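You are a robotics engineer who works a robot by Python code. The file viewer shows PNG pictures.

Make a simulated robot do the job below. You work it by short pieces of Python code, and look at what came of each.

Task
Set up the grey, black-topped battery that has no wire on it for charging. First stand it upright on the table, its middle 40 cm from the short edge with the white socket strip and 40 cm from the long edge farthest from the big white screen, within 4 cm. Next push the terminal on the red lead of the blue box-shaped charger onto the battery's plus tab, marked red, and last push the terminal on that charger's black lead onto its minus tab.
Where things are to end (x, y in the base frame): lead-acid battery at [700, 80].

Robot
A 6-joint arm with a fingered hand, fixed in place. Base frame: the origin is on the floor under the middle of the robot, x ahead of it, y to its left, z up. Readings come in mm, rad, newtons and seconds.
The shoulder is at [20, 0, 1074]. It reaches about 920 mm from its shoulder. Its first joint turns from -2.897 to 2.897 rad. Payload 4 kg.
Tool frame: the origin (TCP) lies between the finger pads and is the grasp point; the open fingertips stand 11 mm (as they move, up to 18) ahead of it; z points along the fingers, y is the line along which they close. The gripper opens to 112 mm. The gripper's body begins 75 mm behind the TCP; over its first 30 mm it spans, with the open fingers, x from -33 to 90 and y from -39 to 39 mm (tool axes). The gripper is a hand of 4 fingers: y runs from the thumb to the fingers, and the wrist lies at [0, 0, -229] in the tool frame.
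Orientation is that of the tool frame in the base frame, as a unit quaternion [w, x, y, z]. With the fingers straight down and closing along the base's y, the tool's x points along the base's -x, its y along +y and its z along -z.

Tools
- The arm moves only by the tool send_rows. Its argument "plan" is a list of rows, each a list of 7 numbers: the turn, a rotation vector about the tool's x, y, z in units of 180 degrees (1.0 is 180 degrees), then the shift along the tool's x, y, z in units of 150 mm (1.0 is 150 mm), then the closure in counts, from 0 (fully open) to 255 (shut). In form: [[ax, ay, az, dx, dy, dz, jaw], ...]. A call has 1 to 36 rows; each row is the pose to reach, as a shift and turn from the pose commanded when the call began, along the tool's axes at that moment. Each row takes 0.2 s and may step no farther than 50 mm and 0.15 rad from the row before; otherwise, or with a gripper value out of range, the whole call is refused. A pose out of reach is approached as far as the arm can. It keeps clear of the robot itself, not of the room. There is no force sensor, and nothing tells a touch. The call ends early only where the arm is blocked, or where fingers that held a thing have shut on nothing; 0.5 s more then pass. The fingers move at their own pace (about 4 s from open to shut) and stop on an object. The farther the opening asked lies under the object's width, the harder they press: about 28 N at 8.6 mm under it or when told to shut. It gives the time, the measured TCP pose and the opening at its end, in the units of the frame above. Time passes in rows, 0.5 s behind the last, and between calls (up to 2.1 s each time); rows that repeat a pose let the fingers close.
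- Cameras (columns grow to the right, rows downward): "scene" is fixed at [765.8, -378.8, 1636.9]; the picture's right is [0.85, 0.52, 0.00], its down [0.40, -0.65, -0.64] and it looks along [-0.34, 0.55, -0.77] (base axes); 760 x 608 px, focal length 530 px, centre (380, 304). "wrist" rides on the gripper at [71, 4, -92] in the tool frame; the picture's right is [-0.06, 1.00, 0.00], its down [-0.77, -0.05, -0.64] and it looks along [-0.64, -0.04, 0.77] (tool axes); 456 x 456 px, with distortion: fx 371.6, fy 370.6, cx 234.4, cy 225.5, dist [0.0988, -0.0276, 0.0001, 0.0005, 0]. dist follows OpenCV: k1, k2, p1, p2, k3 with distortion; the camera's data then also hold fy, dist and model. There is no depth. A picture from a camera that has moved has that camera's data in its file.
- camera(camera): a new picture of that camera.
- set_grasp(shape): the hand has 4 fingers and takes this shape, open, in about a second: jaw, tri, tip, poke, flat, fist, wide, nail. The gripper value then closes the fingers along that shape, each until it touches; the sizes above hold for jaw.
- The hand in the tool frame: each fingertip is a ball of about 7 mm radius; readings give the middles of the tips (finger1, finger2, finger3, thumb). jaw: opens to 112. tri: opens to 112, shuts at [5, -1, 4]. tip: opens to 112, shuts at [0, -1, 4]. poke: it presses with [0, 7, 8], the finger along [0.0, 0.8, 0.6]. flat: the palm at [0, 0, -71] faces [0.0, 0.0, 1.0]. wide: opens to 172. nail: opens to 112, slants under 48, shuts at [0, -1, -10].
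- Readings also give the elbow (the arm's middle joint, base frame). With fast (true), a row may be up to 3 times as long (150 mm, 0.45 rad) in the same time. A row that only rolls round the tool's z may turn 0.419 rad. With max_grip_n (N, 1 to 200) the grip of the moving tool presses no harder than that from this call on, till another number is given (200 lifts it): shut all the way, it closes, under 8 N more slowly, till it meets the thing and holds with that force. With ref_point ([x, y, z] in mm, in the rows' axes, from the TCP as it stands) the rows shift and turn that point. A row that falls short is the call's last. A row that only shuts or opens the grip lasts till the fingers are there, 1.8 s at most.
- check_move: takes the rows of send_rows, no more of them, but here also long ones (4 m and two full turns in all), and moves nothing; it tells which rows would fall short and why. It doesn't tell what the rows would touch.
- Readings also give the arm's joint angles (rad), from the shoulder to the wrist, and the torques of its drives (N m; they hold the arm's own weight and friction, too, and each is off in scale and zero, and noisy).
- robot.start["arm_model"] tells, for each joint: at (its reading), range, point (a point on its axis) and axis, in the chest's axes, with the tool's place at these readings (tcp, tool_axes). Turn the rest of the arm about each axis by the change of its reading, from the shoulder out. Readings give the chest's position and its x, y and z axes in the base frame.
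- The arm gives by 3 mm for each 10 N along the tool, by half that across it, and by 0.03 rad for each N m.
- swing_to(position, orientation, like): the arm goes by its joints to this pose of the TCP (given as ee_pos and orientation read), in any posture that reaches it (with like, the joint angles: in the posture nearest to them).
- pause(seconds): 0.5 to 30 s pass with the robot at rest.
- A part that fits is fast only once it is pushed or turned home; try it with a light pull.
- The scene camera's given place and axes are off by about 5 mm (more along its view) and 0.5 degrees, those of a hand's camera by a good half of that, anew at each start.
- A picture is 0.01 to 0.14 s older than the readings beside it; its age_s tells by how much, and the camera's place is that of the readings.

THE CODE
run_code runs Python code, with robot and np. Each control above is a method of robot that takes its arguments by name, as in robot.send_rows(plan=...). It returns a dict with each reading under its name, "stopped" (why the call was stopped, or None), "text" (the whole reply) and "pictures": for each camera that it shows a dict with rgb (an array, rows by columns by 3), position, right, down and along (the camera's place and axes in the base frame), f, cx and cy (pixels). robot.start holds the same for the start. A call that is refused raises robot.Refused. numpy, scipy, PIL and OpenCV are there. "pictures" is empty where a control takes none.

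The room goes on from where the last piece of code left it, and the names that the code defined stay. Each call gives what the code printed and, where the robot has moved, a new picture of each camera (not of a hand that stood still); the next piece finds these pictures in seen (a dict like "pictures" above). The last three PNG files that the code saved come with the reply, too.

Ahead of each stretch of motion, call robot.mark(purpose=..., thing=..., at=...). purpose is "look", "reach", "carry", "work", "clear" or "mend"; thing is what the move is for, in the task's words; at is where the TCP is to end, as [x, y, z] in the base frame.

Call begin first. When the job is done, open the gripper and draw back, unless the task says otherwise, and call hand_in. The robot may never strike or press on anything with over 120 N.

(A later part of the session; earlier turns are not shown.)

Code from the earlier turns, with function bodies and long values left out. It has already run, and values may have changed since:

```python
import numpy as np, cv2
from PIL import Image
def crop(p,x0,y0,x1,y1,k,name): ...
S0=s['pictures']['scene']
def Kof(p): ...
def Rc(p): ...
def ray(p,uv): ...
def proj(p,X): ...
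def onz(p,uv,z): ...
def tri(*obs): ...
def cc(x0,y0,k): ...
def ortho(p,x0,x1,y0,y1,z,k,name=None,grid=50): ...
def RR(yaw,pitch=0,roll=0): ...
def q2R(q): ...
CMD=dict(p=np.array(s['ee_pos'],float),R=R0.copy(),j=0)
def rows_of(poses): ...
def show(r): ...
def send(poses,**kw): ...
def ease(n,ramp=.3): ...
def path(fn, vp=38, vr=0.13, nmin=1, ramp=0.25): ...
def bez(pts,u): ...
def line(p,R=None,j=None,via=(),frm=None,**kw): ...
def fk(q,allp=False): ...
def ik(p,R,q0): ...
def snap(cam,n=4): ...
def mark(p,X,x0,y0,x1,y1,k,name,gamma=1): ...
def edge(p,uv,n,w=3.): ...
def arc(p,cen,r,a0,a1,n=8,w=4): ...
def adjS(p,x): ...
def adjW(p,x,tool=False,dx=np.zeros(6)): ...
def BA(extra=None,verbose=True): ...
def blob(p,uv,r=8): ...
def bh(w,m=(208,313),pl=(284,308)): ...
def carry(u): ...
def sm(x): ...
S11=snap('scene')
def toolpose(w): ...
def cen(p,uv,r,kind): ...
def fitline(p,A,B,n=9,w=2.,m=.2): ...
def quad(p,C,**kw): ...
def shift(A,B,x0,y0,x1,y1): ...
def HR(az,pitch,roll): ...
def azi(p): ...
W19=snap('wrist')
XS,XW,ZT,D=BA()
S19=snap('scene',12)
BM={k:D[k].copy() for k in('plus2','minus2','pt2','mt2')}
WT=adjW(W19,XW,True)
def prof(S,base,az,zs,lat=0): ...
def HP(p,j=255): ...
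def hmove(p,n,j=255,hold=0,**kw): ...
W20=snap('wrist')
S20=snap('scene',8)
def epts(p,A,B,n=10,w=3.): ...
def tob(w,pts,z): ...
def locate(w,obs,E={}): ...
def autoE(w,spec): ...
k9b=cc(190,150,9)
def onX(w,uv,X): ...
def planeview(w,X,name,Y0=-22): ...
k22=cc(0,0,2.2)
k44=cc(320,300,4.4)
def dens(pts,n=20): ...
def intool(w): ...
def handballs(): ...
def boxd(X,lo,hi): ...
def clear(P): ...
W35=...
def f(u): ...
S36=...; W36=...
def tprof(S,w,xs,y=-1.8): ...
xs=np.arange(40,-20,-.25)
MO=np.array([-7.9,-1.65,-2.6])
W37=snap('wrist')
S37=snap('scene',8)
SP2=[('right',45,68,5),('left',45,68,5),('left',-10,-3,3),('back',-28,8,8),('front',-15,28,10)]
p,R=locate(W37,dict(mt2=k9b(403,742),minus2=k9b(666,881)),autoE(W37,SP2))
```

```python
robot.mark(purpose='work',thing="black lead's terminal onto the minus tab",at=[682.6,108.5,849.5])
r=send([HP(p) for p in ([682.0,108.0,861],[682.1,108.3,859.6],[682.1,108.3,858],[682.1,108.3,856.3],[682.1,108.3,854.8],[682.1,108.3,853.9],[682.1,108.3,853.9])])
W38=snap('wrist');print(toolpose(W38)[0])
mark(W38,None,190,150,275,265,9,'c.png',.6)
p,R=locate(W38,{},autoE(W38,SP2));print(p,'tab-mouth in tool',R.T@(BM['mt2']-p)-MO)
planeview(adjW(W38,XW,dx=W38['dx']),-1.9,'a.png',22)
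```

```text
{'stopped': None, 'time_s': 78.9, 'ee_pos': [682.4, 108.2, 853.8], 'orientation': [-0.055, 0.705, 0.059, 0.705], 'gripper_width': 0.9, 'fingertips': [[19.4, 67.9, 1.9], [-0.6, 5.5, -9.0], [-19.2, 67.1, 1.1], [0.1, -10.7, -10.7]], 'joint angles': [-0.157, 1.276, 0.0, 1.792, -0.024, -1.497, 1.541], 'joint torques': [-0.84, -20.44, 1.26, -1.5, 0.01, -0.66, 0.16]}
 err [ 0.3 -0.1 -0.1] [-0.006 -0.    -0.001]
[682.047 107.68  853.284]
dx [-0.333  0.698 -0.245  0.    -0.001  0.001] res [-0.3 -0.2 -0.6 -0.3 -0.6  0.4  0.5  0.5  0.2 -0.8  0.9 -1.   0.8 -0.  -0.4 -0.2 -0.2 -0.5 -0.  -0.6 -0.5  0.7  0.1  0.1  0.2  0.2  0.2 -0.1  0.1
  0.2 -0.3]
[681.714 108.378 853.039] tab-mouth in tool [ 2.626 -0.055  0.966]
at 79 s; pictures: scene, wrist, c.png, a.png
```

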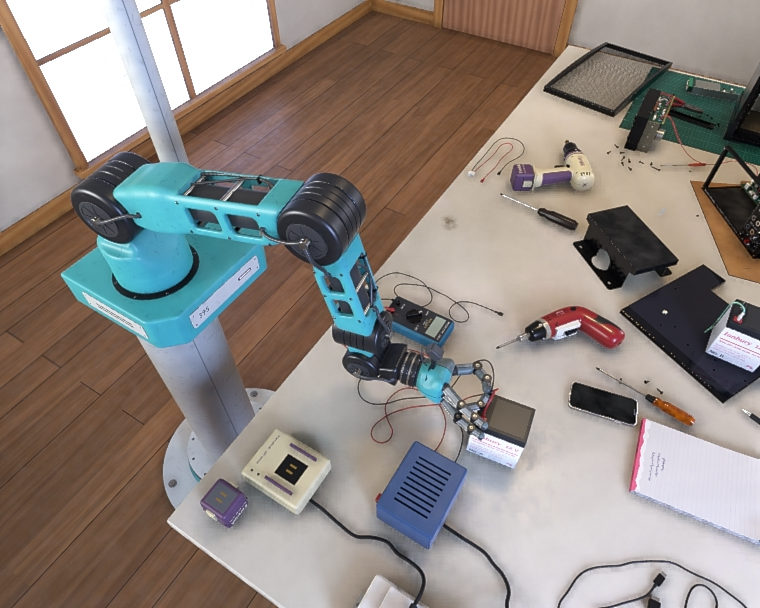

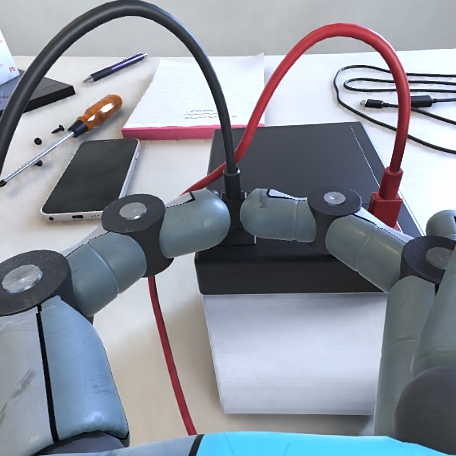

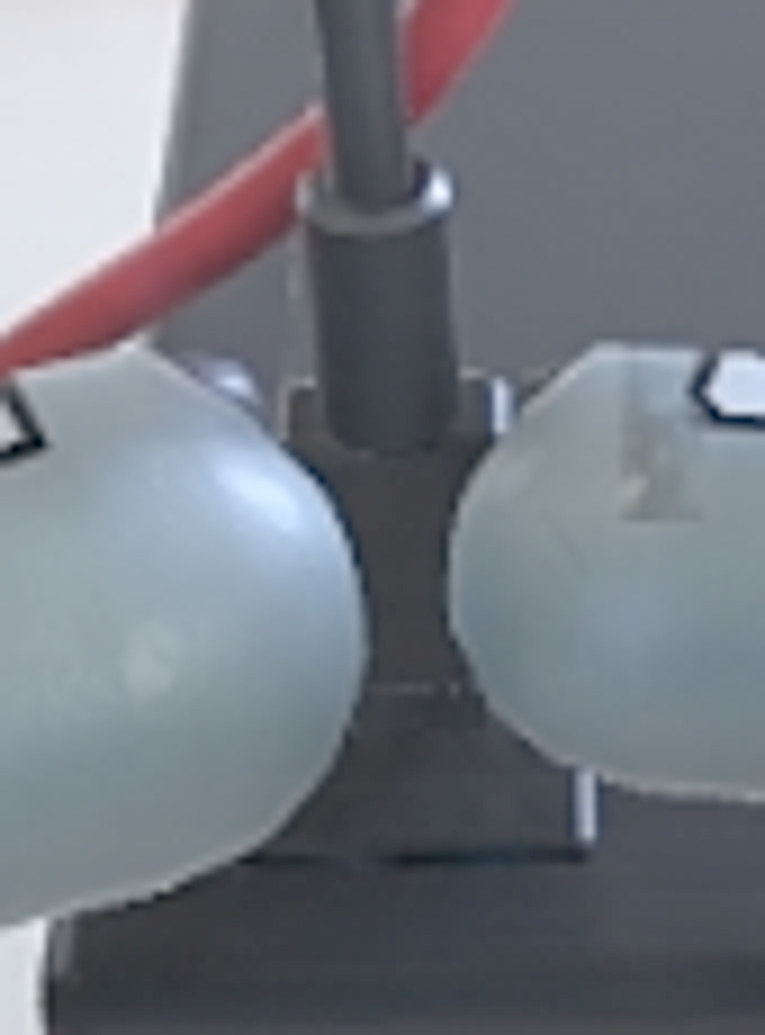

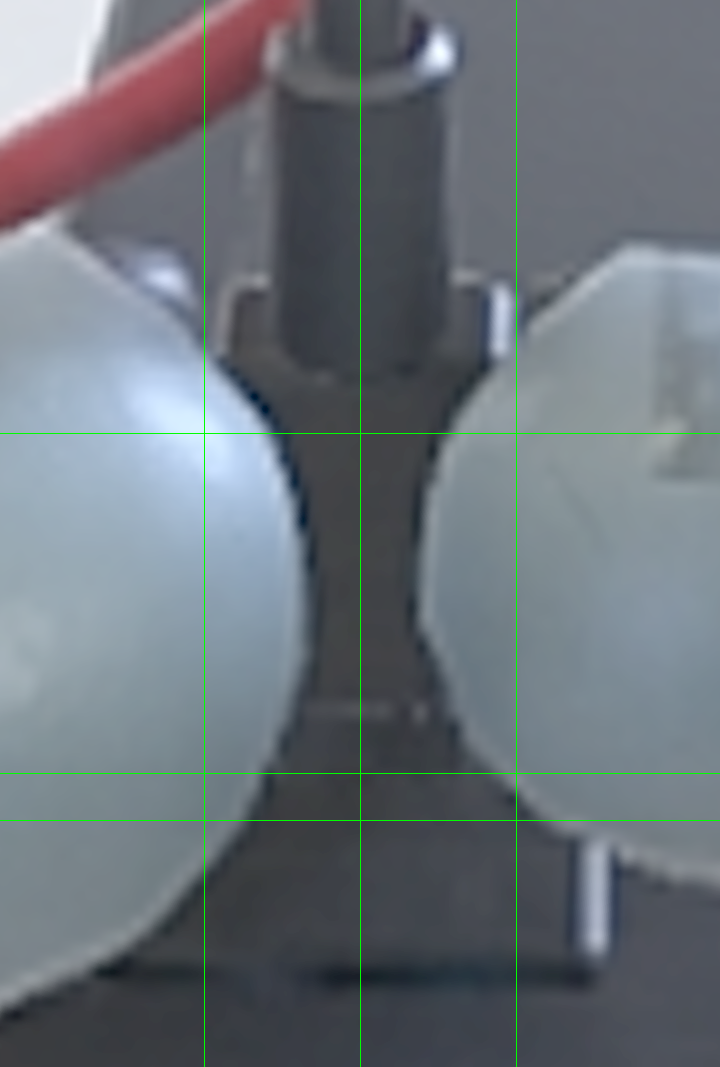

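```python
r=hmove([682.6,108.4,849.8],5,hold=1,max_grip_n=12)
W39=snap('wrist');print(toolpose(W39)[0])
p,R=locate(W39,{},autoE(W39,SP2));print(p,'tab-mouth in tool',R.T@(BM['mt2']-p)-MO)
planeview(adjW(W39,XW,dx=W39['dx']),-1.9,'a.png',22)
```

```text
{'stopped': None, 'time_s': 80.2, 'ee_pos': [682.6, 107.5, 850.8], 'orientation': [-0.055, 0.705, 0.059, 0.704], 'gripper_width': 0.5, 'fingertips': [[19.4, 67.9, 1.9], [0.4, 6.8, -8.8], [-19.2, 67.1, 1.1], [0.4, -10.1, -10.2]], 'joint angles': [-0.157, 1.283, 0.0, 1.784, -0.031, -1.494, 1.534], 'joint torques': [-1.32, -22.08, 1.4, -2.13, -0.11, -0.84, 0.12]}
 err [ 0.  -0.9  1. ] [-0.006  0.001 -0.001]
[682.636 107.829 850.366]
dx [-0.088  0.749 -0.564  0.    -0.001  0.001] res [-0.5 -0.7 -0.5 -0.6 -0.4  0.6  0.6  0.6  0.6 -0.7  0.3 -1.7  6.  -0.2 -0.2 -0.3 -0.4 -0.4 -0.4 -0.5 -0.4  0.6  0.3  0.2 -0.1  0.1  0.1  0.1  0.3
 -0.  -0. ]
[682.547 108.578 849.802] tab-mouth in tool [5.858 0.027 0.117]
at 80 s; pictures: scene, wrist, a.png
```

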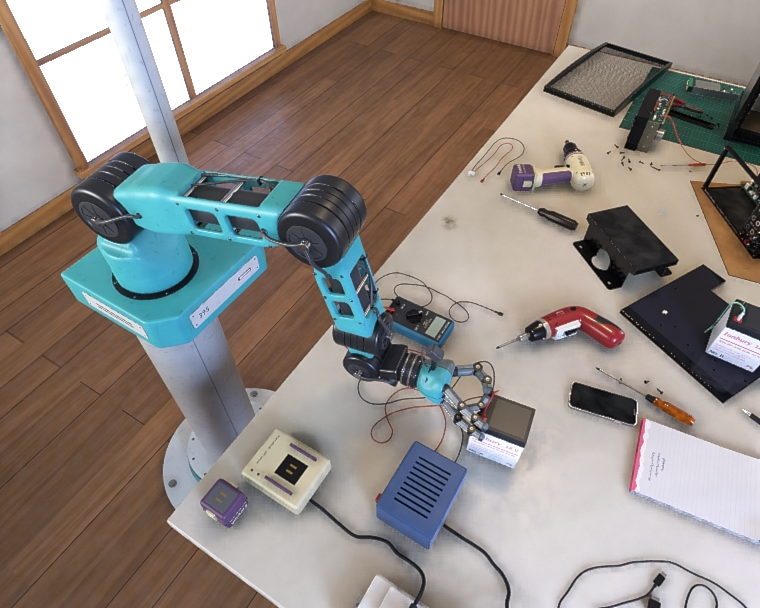

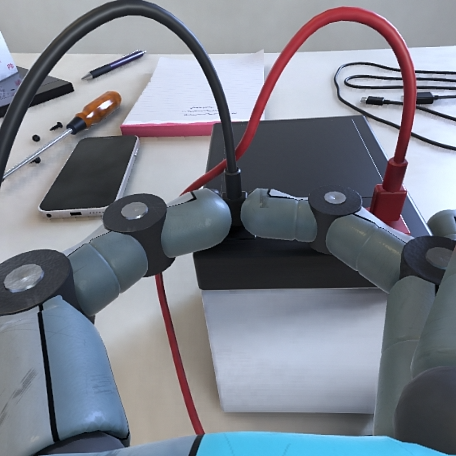

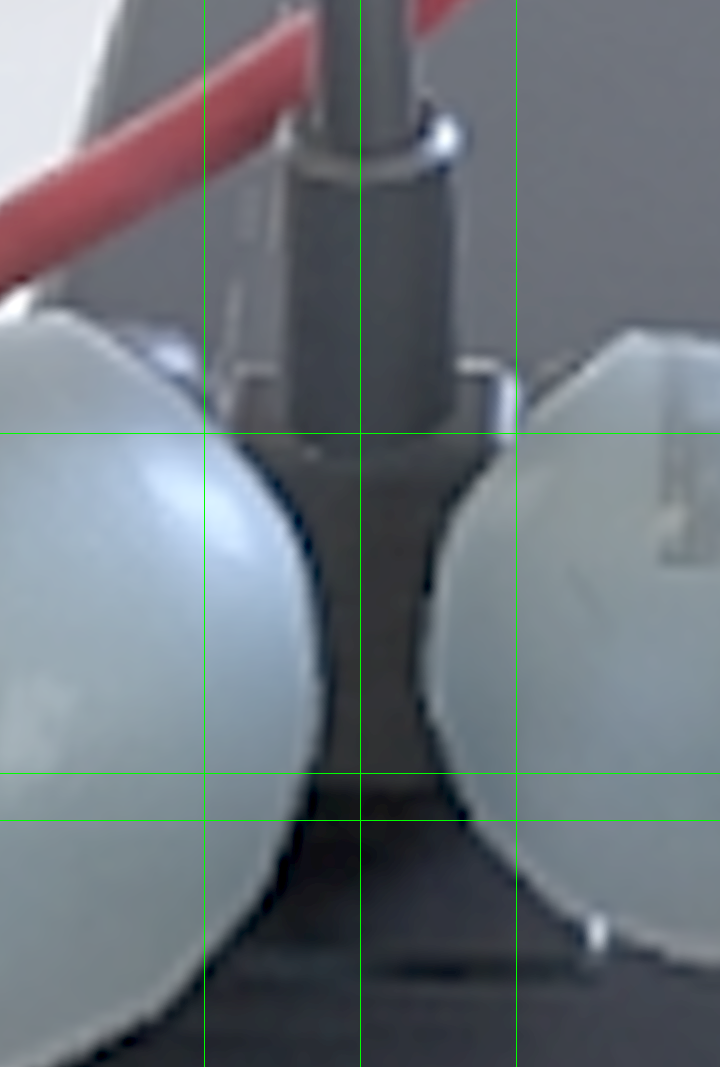

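```python
r=hmove([682.5,108.5,845.8],5,hold=1,max_grip_n=15)
W40=snap('wrist');print(toolpose(W40)[0])
p,R=locate(W40,{},autoE(W40,SP2));print(p,'tab-mouth in tool',R.T@(BM['mt2']-p)-MO)
planeview(adjW(W40,XW,dx=W40['dx']),-1.9,'a.png',22)
```

```text
{'stopped': None, 'time_s': 81.5, 'ee_pos': [682.5, 108.3, 849.0], 'orientation': [-0.055, 0.704, 0.058, 0.706], 'gripper_width': 0.5, 'fingertips': [[19.4, 67.9, 1.9], [0.4, 6.8, -8.8], [-19.2, 67.1, 1.1], [0.4, -10.1, -10.2]], 'joint angles': [-0.155, 1.288, 0.0, 1.778, -0.054, -1.501, 1.511], 'joint torques': [-3.33, -15.68, 1.26, -0.29, -0.26, 1.55, 0.14]}
 err [ 0.  -0.2  3.2] [-0.004 -0.003 -0.003]
[682.851 108.778 849.65 ]
dx [-0.312  0.23  -0.365  0.    -0.001 -0.   ] res [-0.4 -0.4 -0.3 -0.5 -0.3  1.3  1.2  1.   0.2 -0.2 -2.1 -1.2  2.7 -0.1 -0.  -0.3 -0.4 -0.3 -0.3 -0.5 -0.4  0.5  0.3  0.3  0.1 -0.1 -0.1  0.   0.2
 -0.1  0.2]
[682.539 109.008 849.286] tab-mouth in tool [6.387 0.46  0.044]
at 82 s; pictures: scene, wrist, a.png
```

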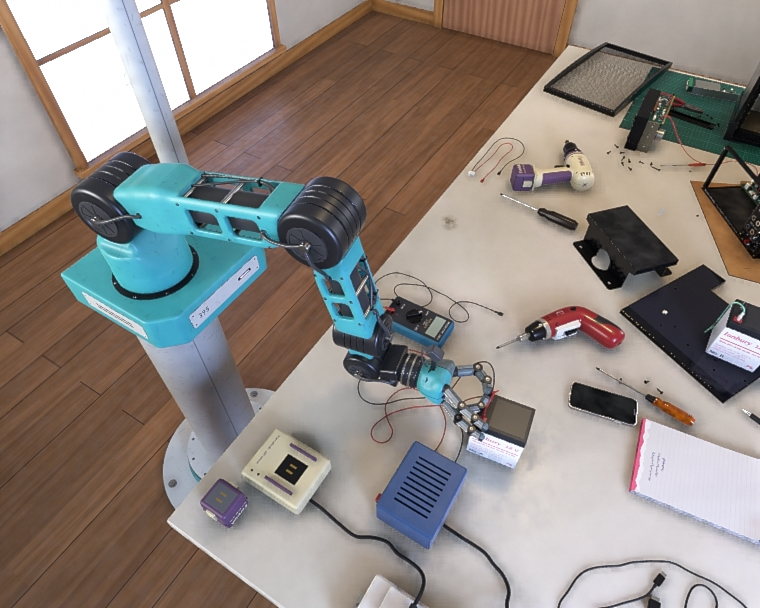

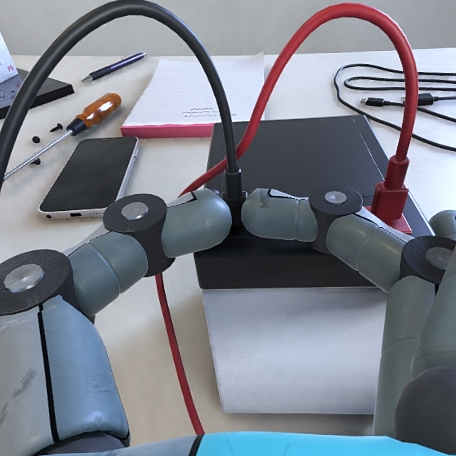

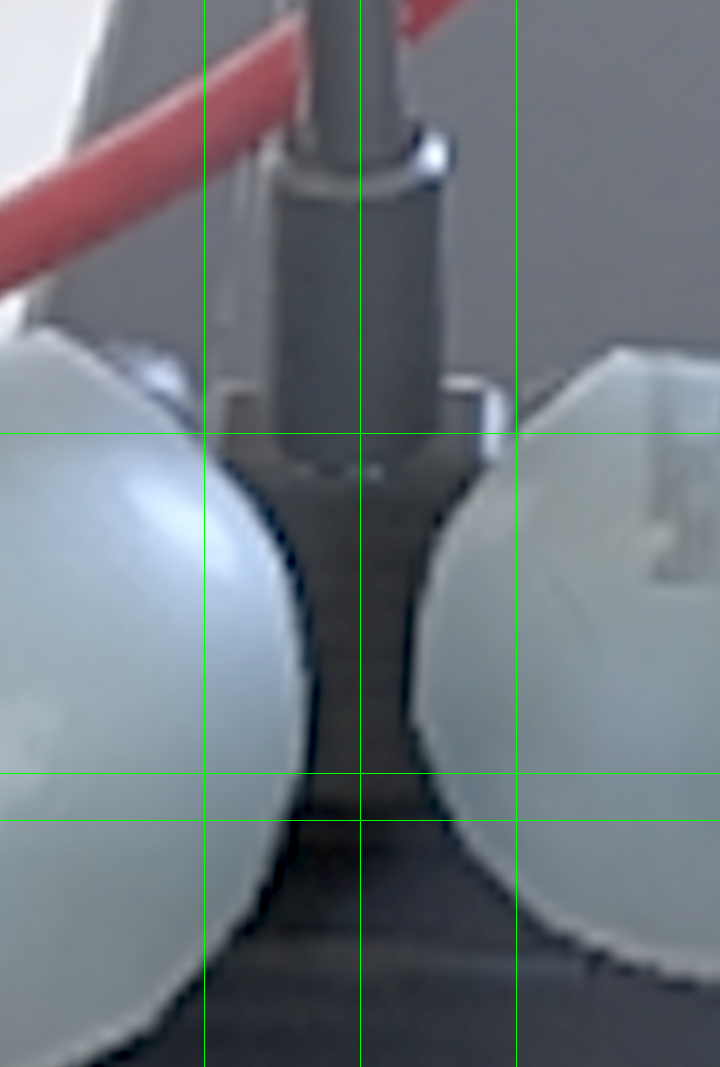

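```python
r=hmove([682.5,108.5,851.0],5,hold=1)
W41=snap('wrist');print(toolpose(W41)[0])
p,R=locate(W41,{},autoE(W41,SP2));print(p,'tab-mouth in tool',R.T@(BM['mt2']-p)-MO)
planeview(adjW(W41,XW,dx=W41['dx']),-1.9,'a.png',22)
```

```text
{'stopped': None, 'time_s': 82.9, 'ee_pos': [682.1, 108.1, 851.3], 'orientation': [-0.055, 0.705, 0.057, 0.705], 'gripper_width': 0.4, 'fingertips': [[19.4, 67.9, 1.9], [0.4, 6.8, -8.8], [-19.2, 67.1, 1.1], [0.4, -10.1, -10.2]], 'joint angles': [-0.154, 1.283, 0.0, 1.782, -0.07, -1.492, 1.496], 'joint torques': [-1.73, -21.08, 1.54, -2.4, -0.19, -0.71, 0.03]}
 err [-0.4 -0.4  0.3] [-0.003 -0.    -0.004]
[682.574 109.197 850.671]
dx [-0.238  0.094 -0.131 -0.    -0.002  0.005] res [-0.1 -0.1 -0.5 -0.9 -1.2  1.1  1.1  0.6 -0.2 -0.9  3.4  0.5 -0.5 -1.2 -0.4 -0.6 -0.5 -0.2 -0.4 -0.  -0.3 -0.6 -0.4 -0.1 -0.   0.   0.2  0.4  0.7
  0.9  1.2]
[682.336 109.292 850.54 ] tab-mouth in tool [5.119 0.756 0.21 ]
at 83 s; pictures: scene, wrist, a.png
```

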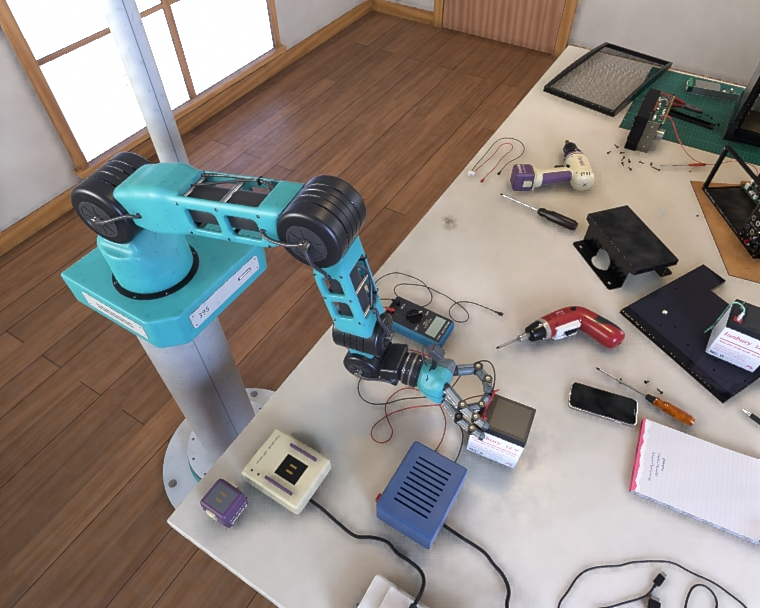

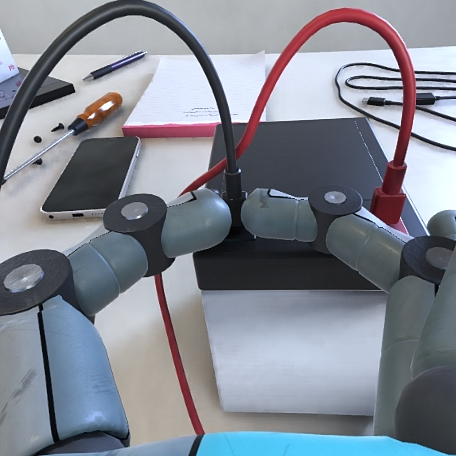

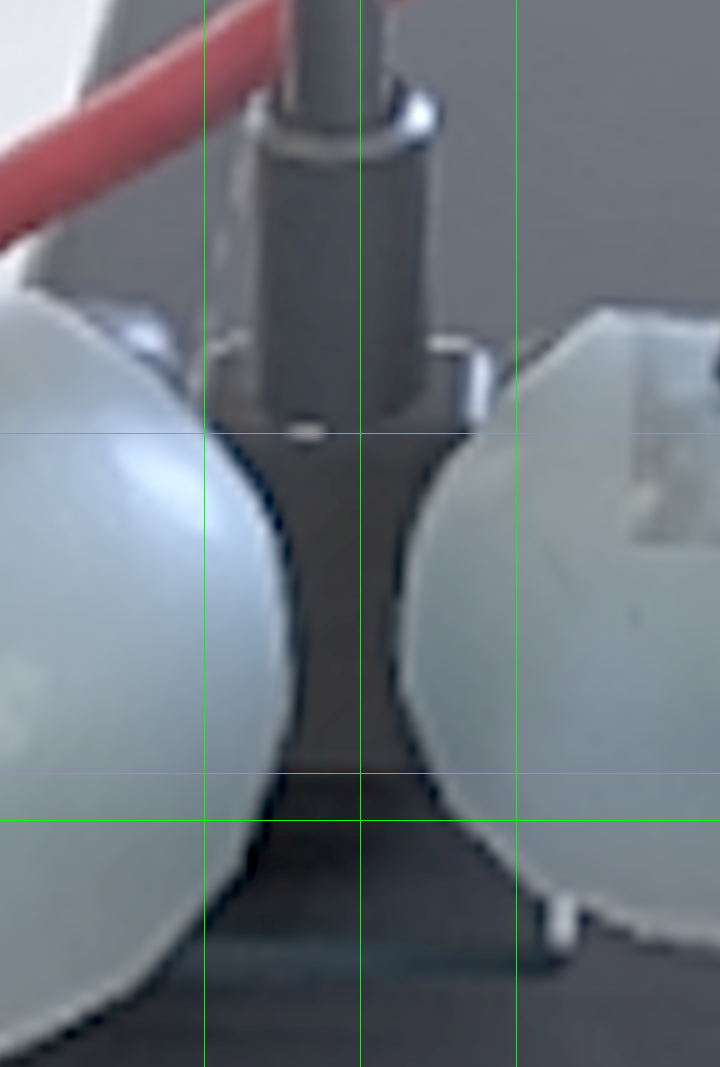

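```python
r=hmove([682.5,108.5,852.3],2,hold=1)
W42=snap('wrist');S42=snap('scene');print(toolpose(W42)[0])
p,R=locate(W42,{},autoE(W42,SP2));print(p,'tab-mouth in tool',R.T@(BM['mt2']-p)-MO)
planeview(adjW(W42,XW,dx=W42['dx']),-1.9,'a.png',22)
print('battery shift in scene',shift(S11,S42,505,400,545,475))
```

```text
{'stopped': None, 'time_s': 83.6, 'ee_pos': [682.1, 108.1, 851.3], 'orientation': [-0.055, 0.705, 0.057, 0.705], 'gripper_width': 0.0, 'fingertips': [[19.4, 67.9, 1.9], [0.4, 6.8, -8.8], [-19.2, 67.1, 1.1], [0.4, -10.1, -10.2]], 'joint angles': [-0.154, 1.283, 0.0, 1.784, -0.072, -1.492, 1.496], 'joint torques': [-1.3, -21.76, 1.59, -2.36, -0.04, -0.7, 0.13]}
 err [-0.4 -0.4 -1. ] [-0.003 -0.    -0.004]
[682.225 109.257 850.352]
dx [ 0.048 -0.058  0.262 -0.    -0.002  0.005] res [ 0.1 -0.5 -0.4 -0.8 -1.3  1.2  1.2  0.4 -0.3 -0.8  0.1  0.1  4.  -1.1 -0.4 -0.8 -0.5 -0.3 -0.4 -0.  -0.4 -0.5 -0.4 -0.1 -0.  -0.   0.3  0.5  0.5
  0.9  1.2]
[682.273 109.199 850.615] tab-mouth in tool [5.043 0.676 0.289]
battery shift in scene (array([ 0.269, -0.25 ]), 0.998)
at 84 s; pictures: scene, wrist, a.png
```

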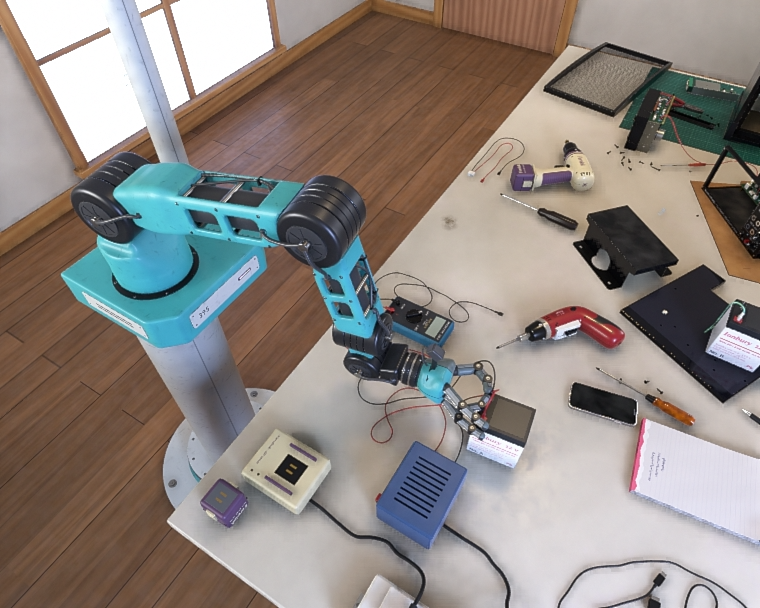

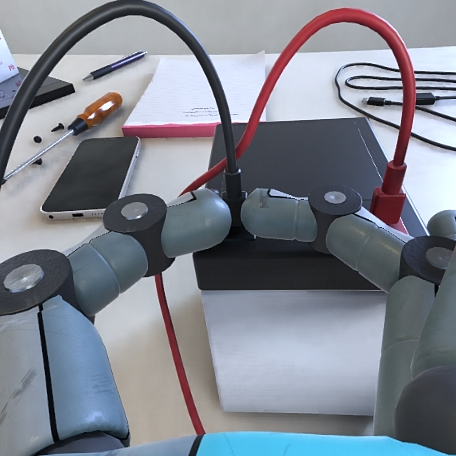

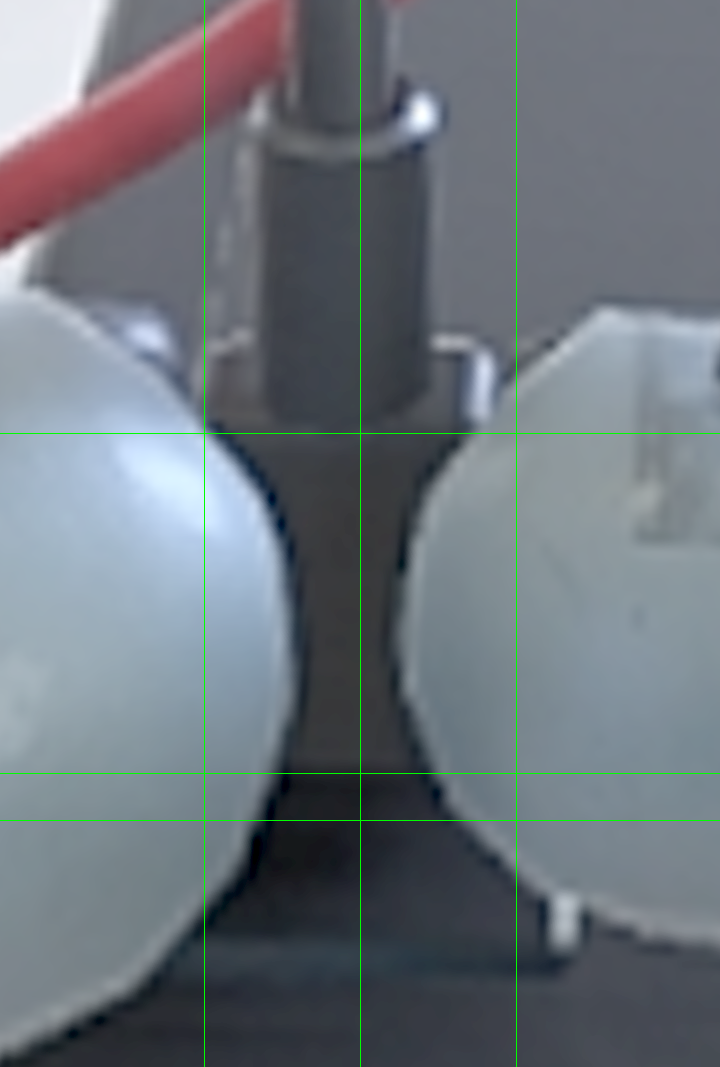

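```python
r=hmove([682.5,108.5,853.3],2,hold=1)
W43=snap('wrist');print(toolpose(W43)[0])
p,R=locate(W43,{},autoE(W43,SP2));print(p,'tab-mouth in tool',R.T@(BM['mt2']-p)-MO)
planeview(adjW(W43,XW,dx=W43['dx']),-1.9,'a.png',22)
```

```text
{'stopped': None, 'time_s': 84.3, 'ee_pos': [682.1, 108.1, 851.4], 'orientation': [-0.054, 0.706, 0.057, 0.704], 'gripper_width': 0.0, 'fingertips': [[19.4, 67.9, 1.9], [0.4, 6.8, -8.8], [-19.2, 67.1, 1.1], [0.4, -10.1, -10.2]], 'joint angles': [-0.154, 1.281, 0.0, 1.785, -0.072, -1.491, 1.496], 'joint torques': [-1.4, -25.89, 1.31, -3.5, -0.24, -2.22, 0.04]}
 err [-0.4 -0.4 -1.9] [-0.004  0.002 -0.005]
[682.335 109.217 850.948]
dx [-0.103 -0.031 -0.235 -0.    -0.001  0.006] res [-0.1 -0.1 -0.6 -0.9 -1.1  1.2  1.   0.6 -0.2 -0.9  3.4  1.  -0.6 -1.1 -0.4 -0.9 -0.1 -0.5 -0.2 -0.2 -0.2 -0.4 -0.4 -0.2 -0.1 -0.1  0.2  0.4  0.6
  0.9  1.2]
[682.232 109.185 850.713] tab-mouth in tool [4.94  0.667 0.338]
at 84 s; pictures: scene, wrist, a.png
```

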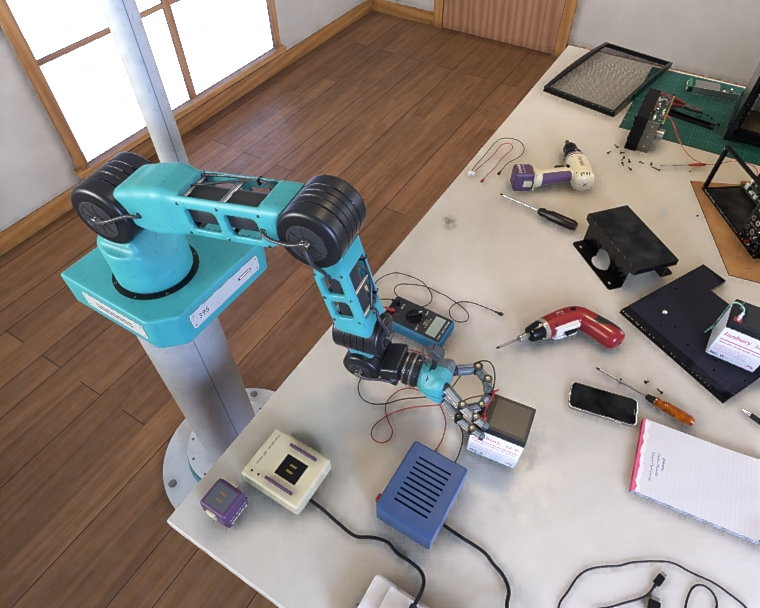

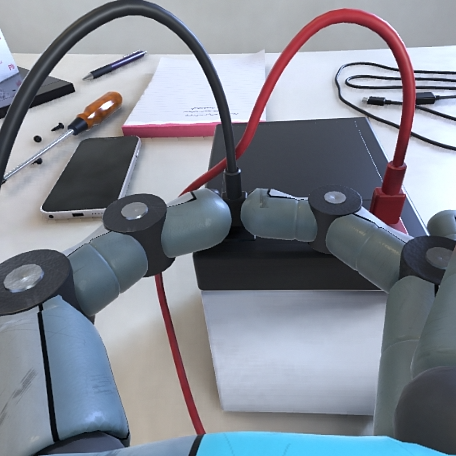

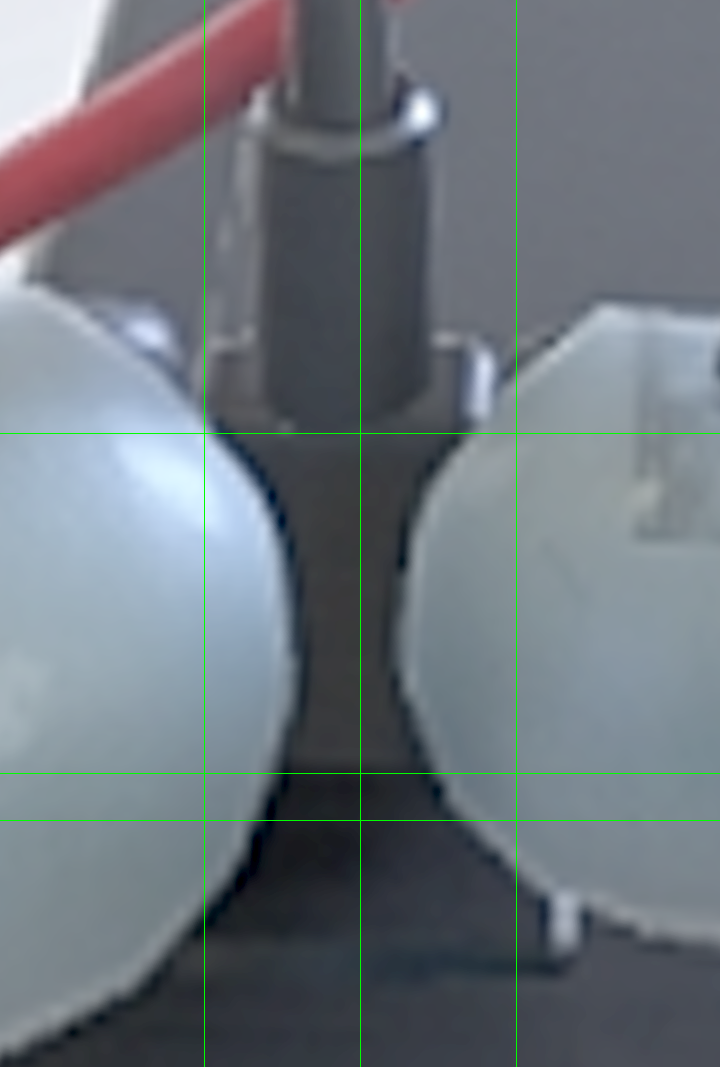

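```python
robot.mark(purpose='clear',thing="black lead's terminal",at=[590,75,900])
r=send([HP([682.5,108.3,851.4],255),HP([682.5,108.3,851.4],224)])
W44=snap('wrist');S44=snap('scene')
crop(S44,410,320,550,460,7,'a.png');mark(W44,None,170,140,430,290,4,'b.png',.6)
```

```text
{'stopped': None, 'time_s': 85.5, 'ee_pos': [682.6, 108.4, 851.3], 'orientation': [-0.055, 0.705, 0.057, 0.705], 'gripper_width': 13.0, 'fingertips': [[19.0, 86.1, -10.3], [0.1, 14.2, -8.8], [-19.1, 86.2, -10.4], [-0.6, -15.5, -11.2]], 'joint angles': [-0.154, 1.283, 0.0, 1.78, -0.066, -1.492, 1.501], 'joint torques': [-0.72, -21.5, 1.36, -2.03, 0.05, -0.91, 0.1]}
 err [ 0.1  0.1 -0.1] [-0.003 -0.    -0.004]
at 85 s; pictures: scene, wrist, a.png, b.png
```

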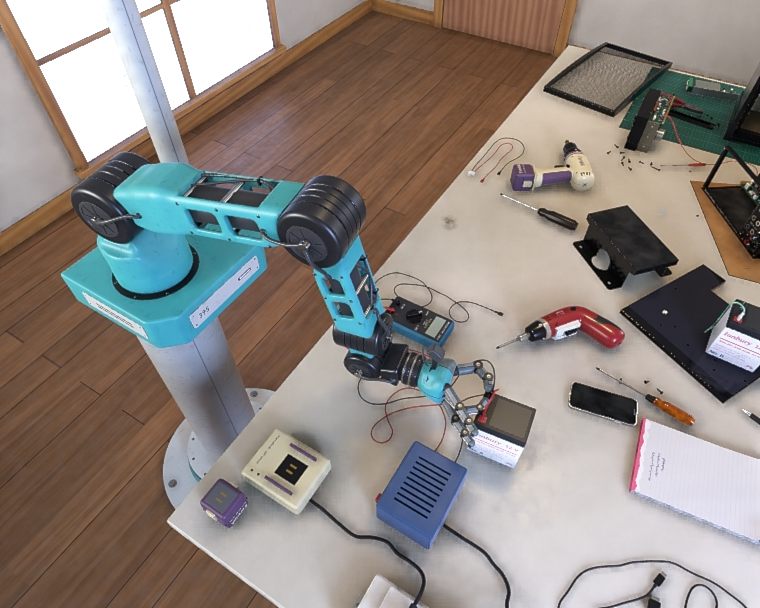

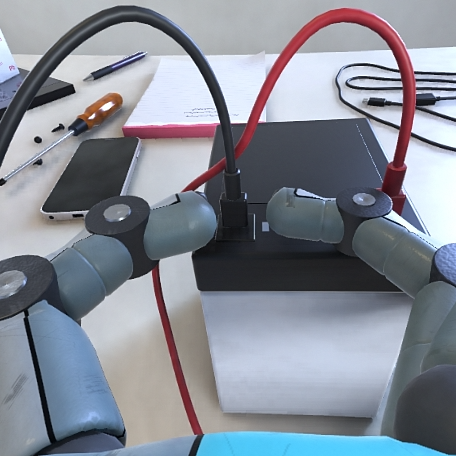

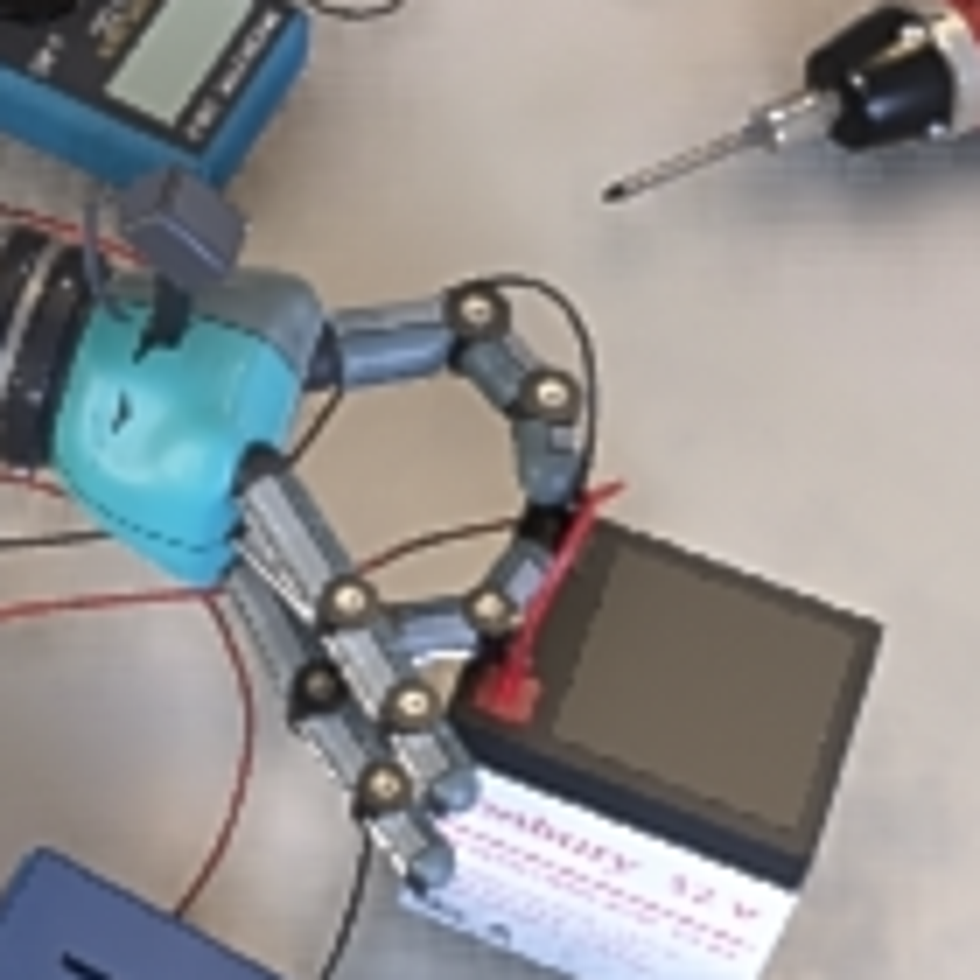

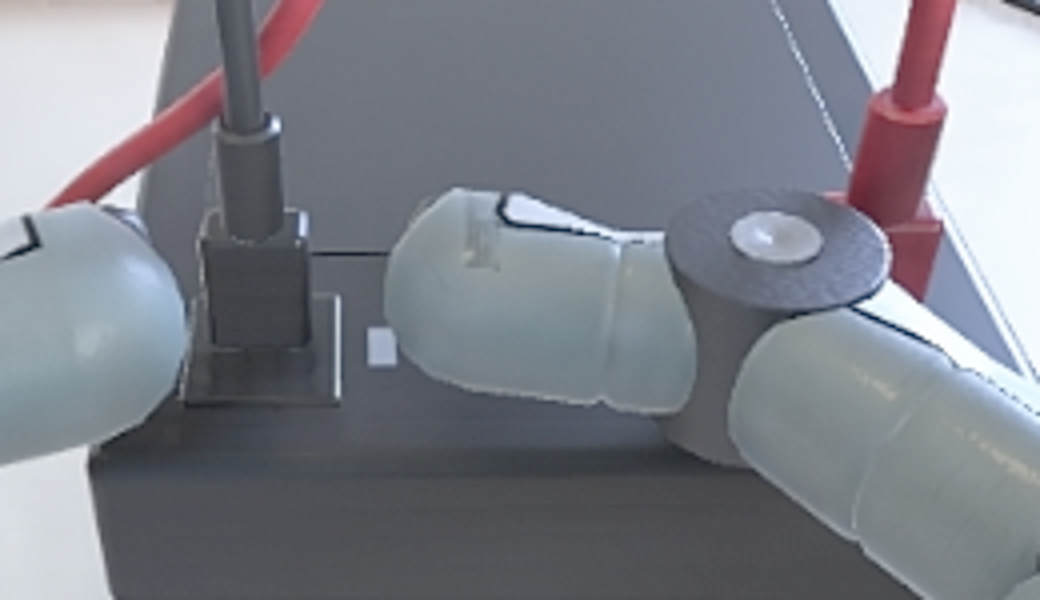

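```python
robot.mark(purpose='clear',thing="battery and charger leads",at=[565,45,930])
p0=CMD['p'].copy()
def f(u):
    p=bez([p0,[640,101,853],[595,65,875],[565,45,930]],u)
    return p,HR(azi(p),np.pi/2-.45*u,np.pi),(224 if u<.45 else 0)
P=path(f,vp=24,ramp=.3);ck=robot.check_move(plan=rows_of(P))['text'];print(len(P),ck)
if 'every row' in ck:
    r=send(P+[P[-1]])
    W45=snap('wrist');S45=snap('scene')
    crop(S45,330,310,570,550,4.2,'a.png');crop(W45,0,0,456,228,2.6,'b.png')
```

```text
9 every row is in reach
fingertips at the last pose, as now bent (base frame): [[572.0, -41.0, 951.0], [559.0, 31.0, 933.0], [556.0, -42.0, 917.0], [555.0, 59.0, 934.0]]
{'stopped': None, 'time_s': 87.9, 'ee_pos': [565.0, 45.6, 929.8], 'orientation': [-0.024, 0.845, 0.035, 0.533], 'gripper_width': 112.1, 'fingertips': [[19.0, 86.1, -10.3], [-0.4, 63.2, 4.4], [-19.1, 86.2, -10.4], [0.4, -63.9, 3.3]], 'joint angles': [-0.08, 0.766, 0.0, 2.349, -0.009, -1.098, 1.564], 'joint torques': [-0.62, -16.39, 1.44, -1.58, 0.06, -0.9, 0.17]}
 err [ 0.   0.6 -0.2] [ 0.004 -0.005  0.002]
at 88 s; pictures: scene, wrist, a.png, b.png
```

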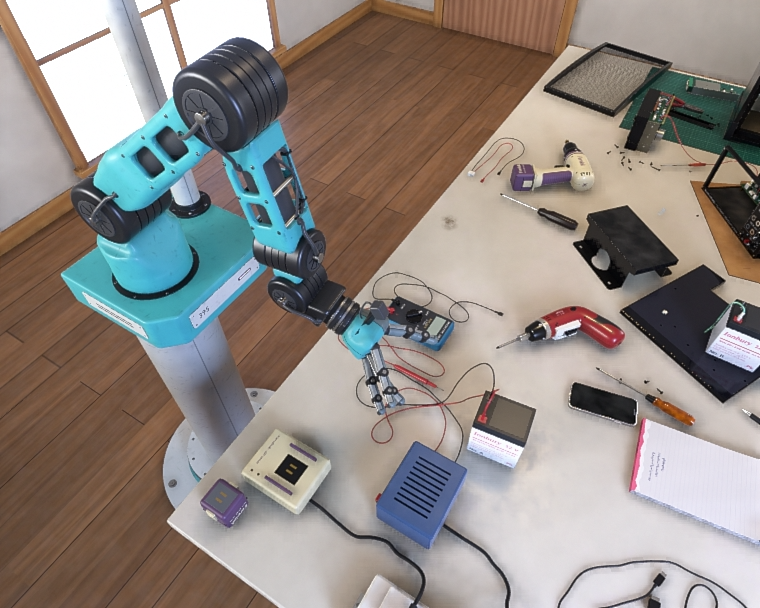

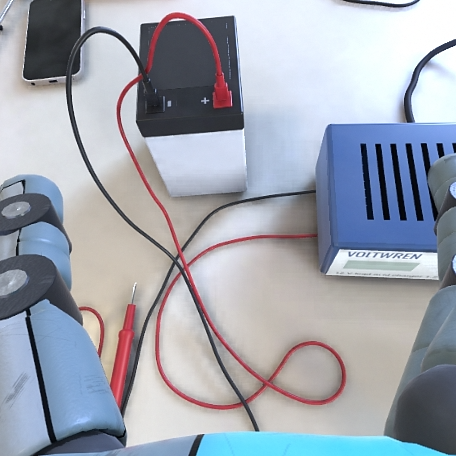

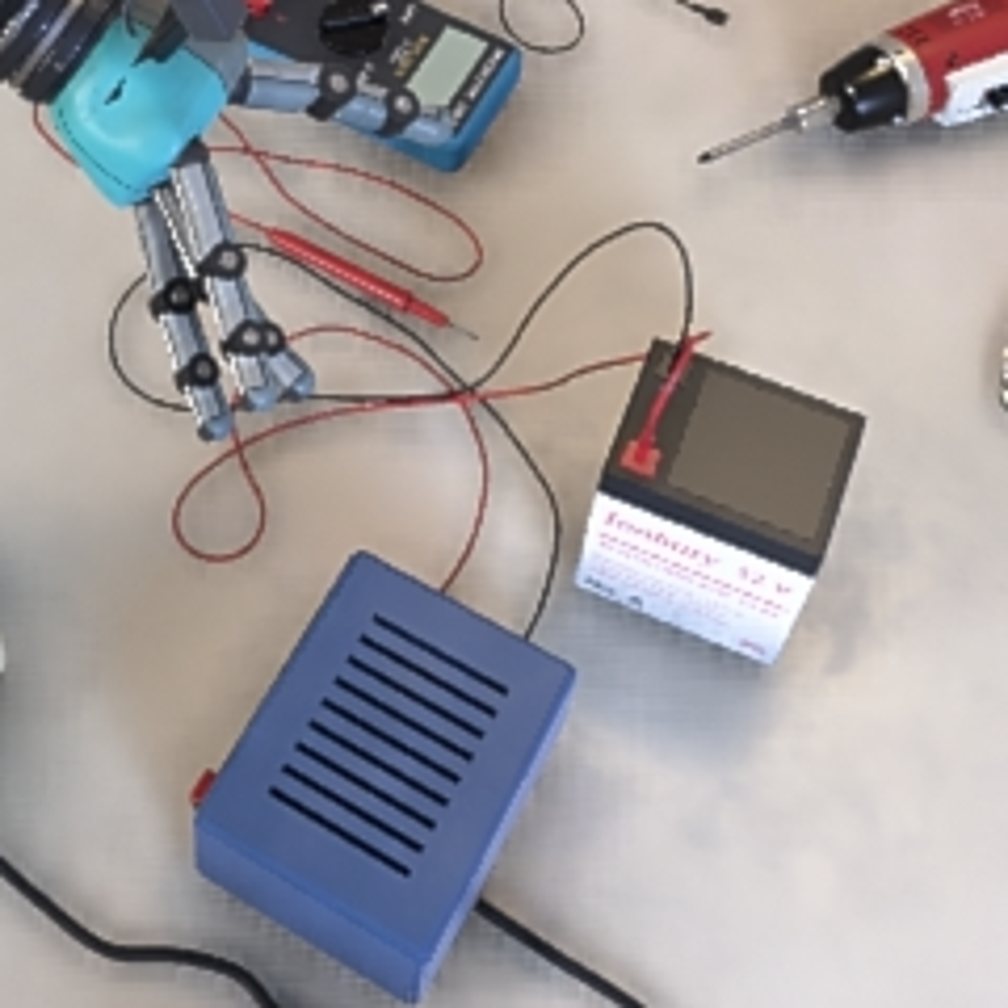

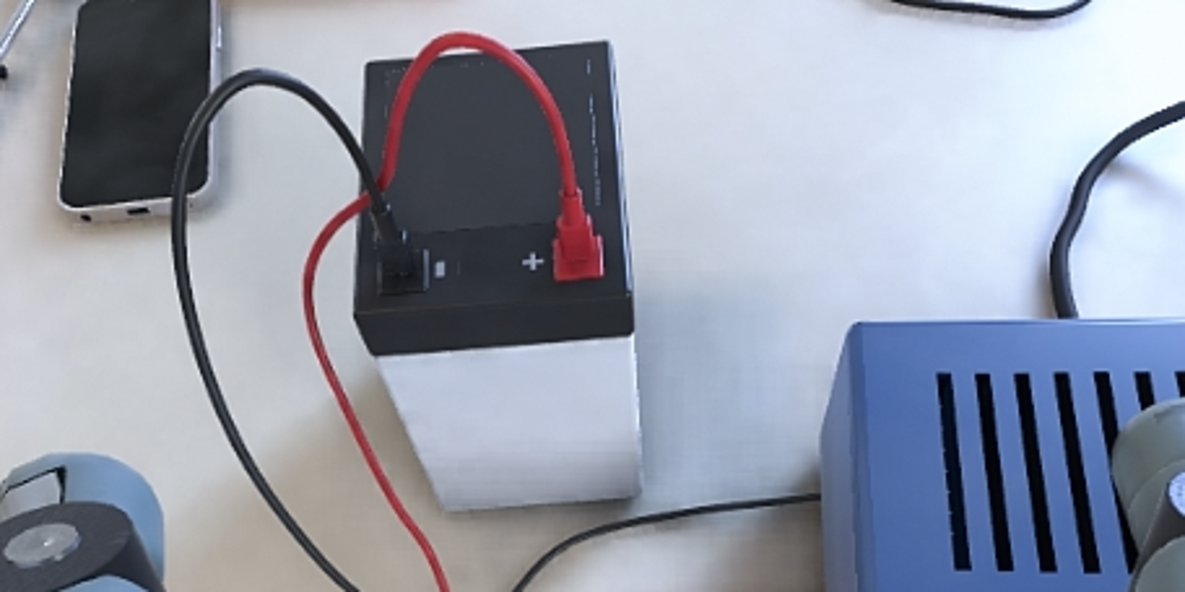

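```python
k26=cc(0,0,2.6);w=adjW(W45,XW)
Q=np.array([onz(w,k26(*q),839.5) for q in [(365,61),(610,40),(633,295),(353,316)]]);print('centre',Q.mean(0),np.linalg.norm(Q.mean(0)[:2]-[700,80]))
mark(w,np.array([BM[k]+[0,0,13.5] for k in('pt2','mt2')]),125,55,255,140,8,'a.png',.6)
A=cv2.GaussianBlur(S0['rgb'].astype(np.float32),(0,0),.8);B=cv2.GaussianBlur(S45['f32'],(0,0),.8)
Image.fromarray(np.clip(3*np.abs(A-B*A.mean()/B.mean()),0,255).astype(np.uint8)).save('b.png')
```

```text
centre [715.077  92.822 839.5  ] 19.79189395935338
at 88 s; pictures: a.png, b.png
```

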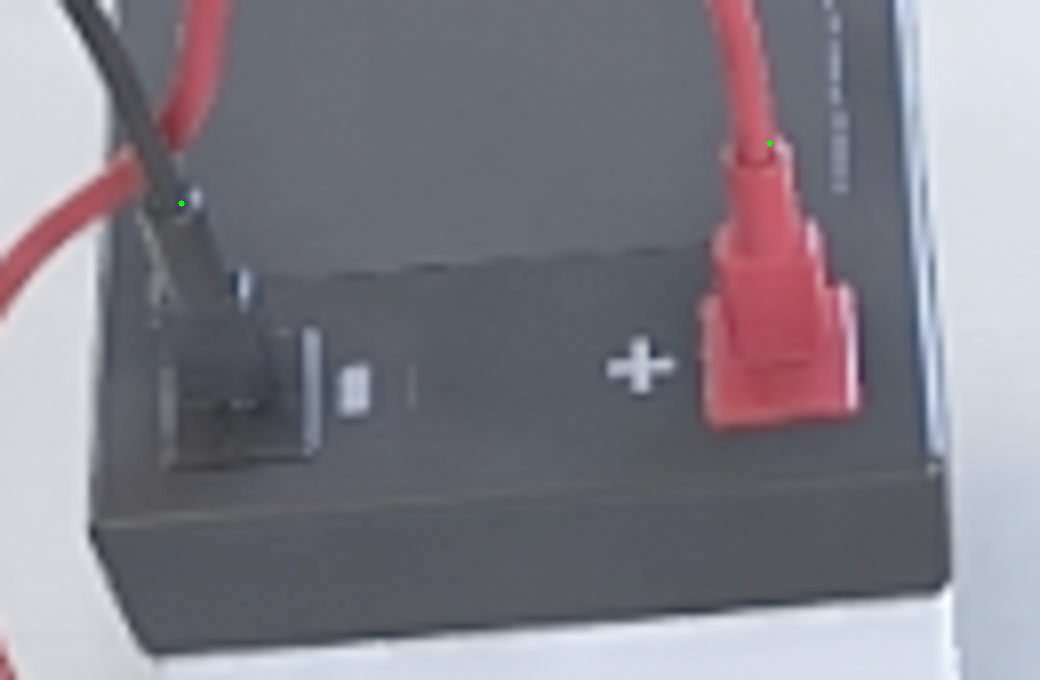

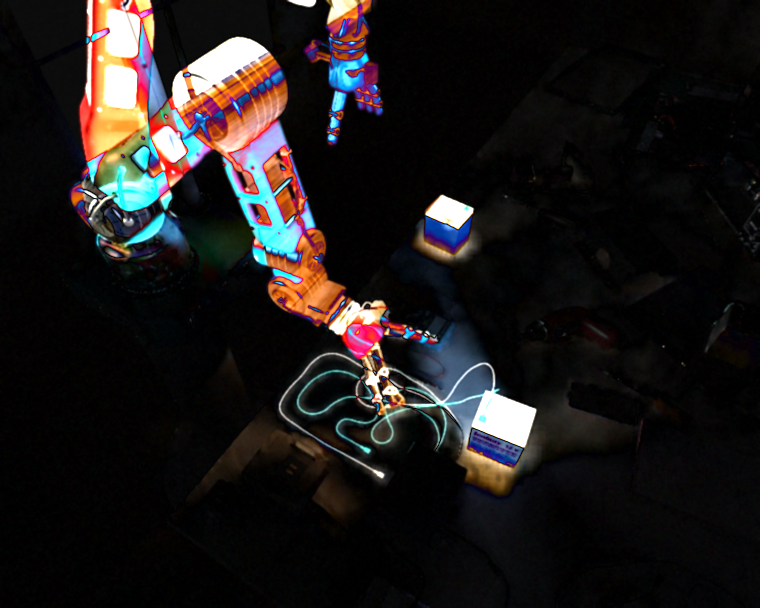

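Request:
hand_in()

```text
Handed in.
```

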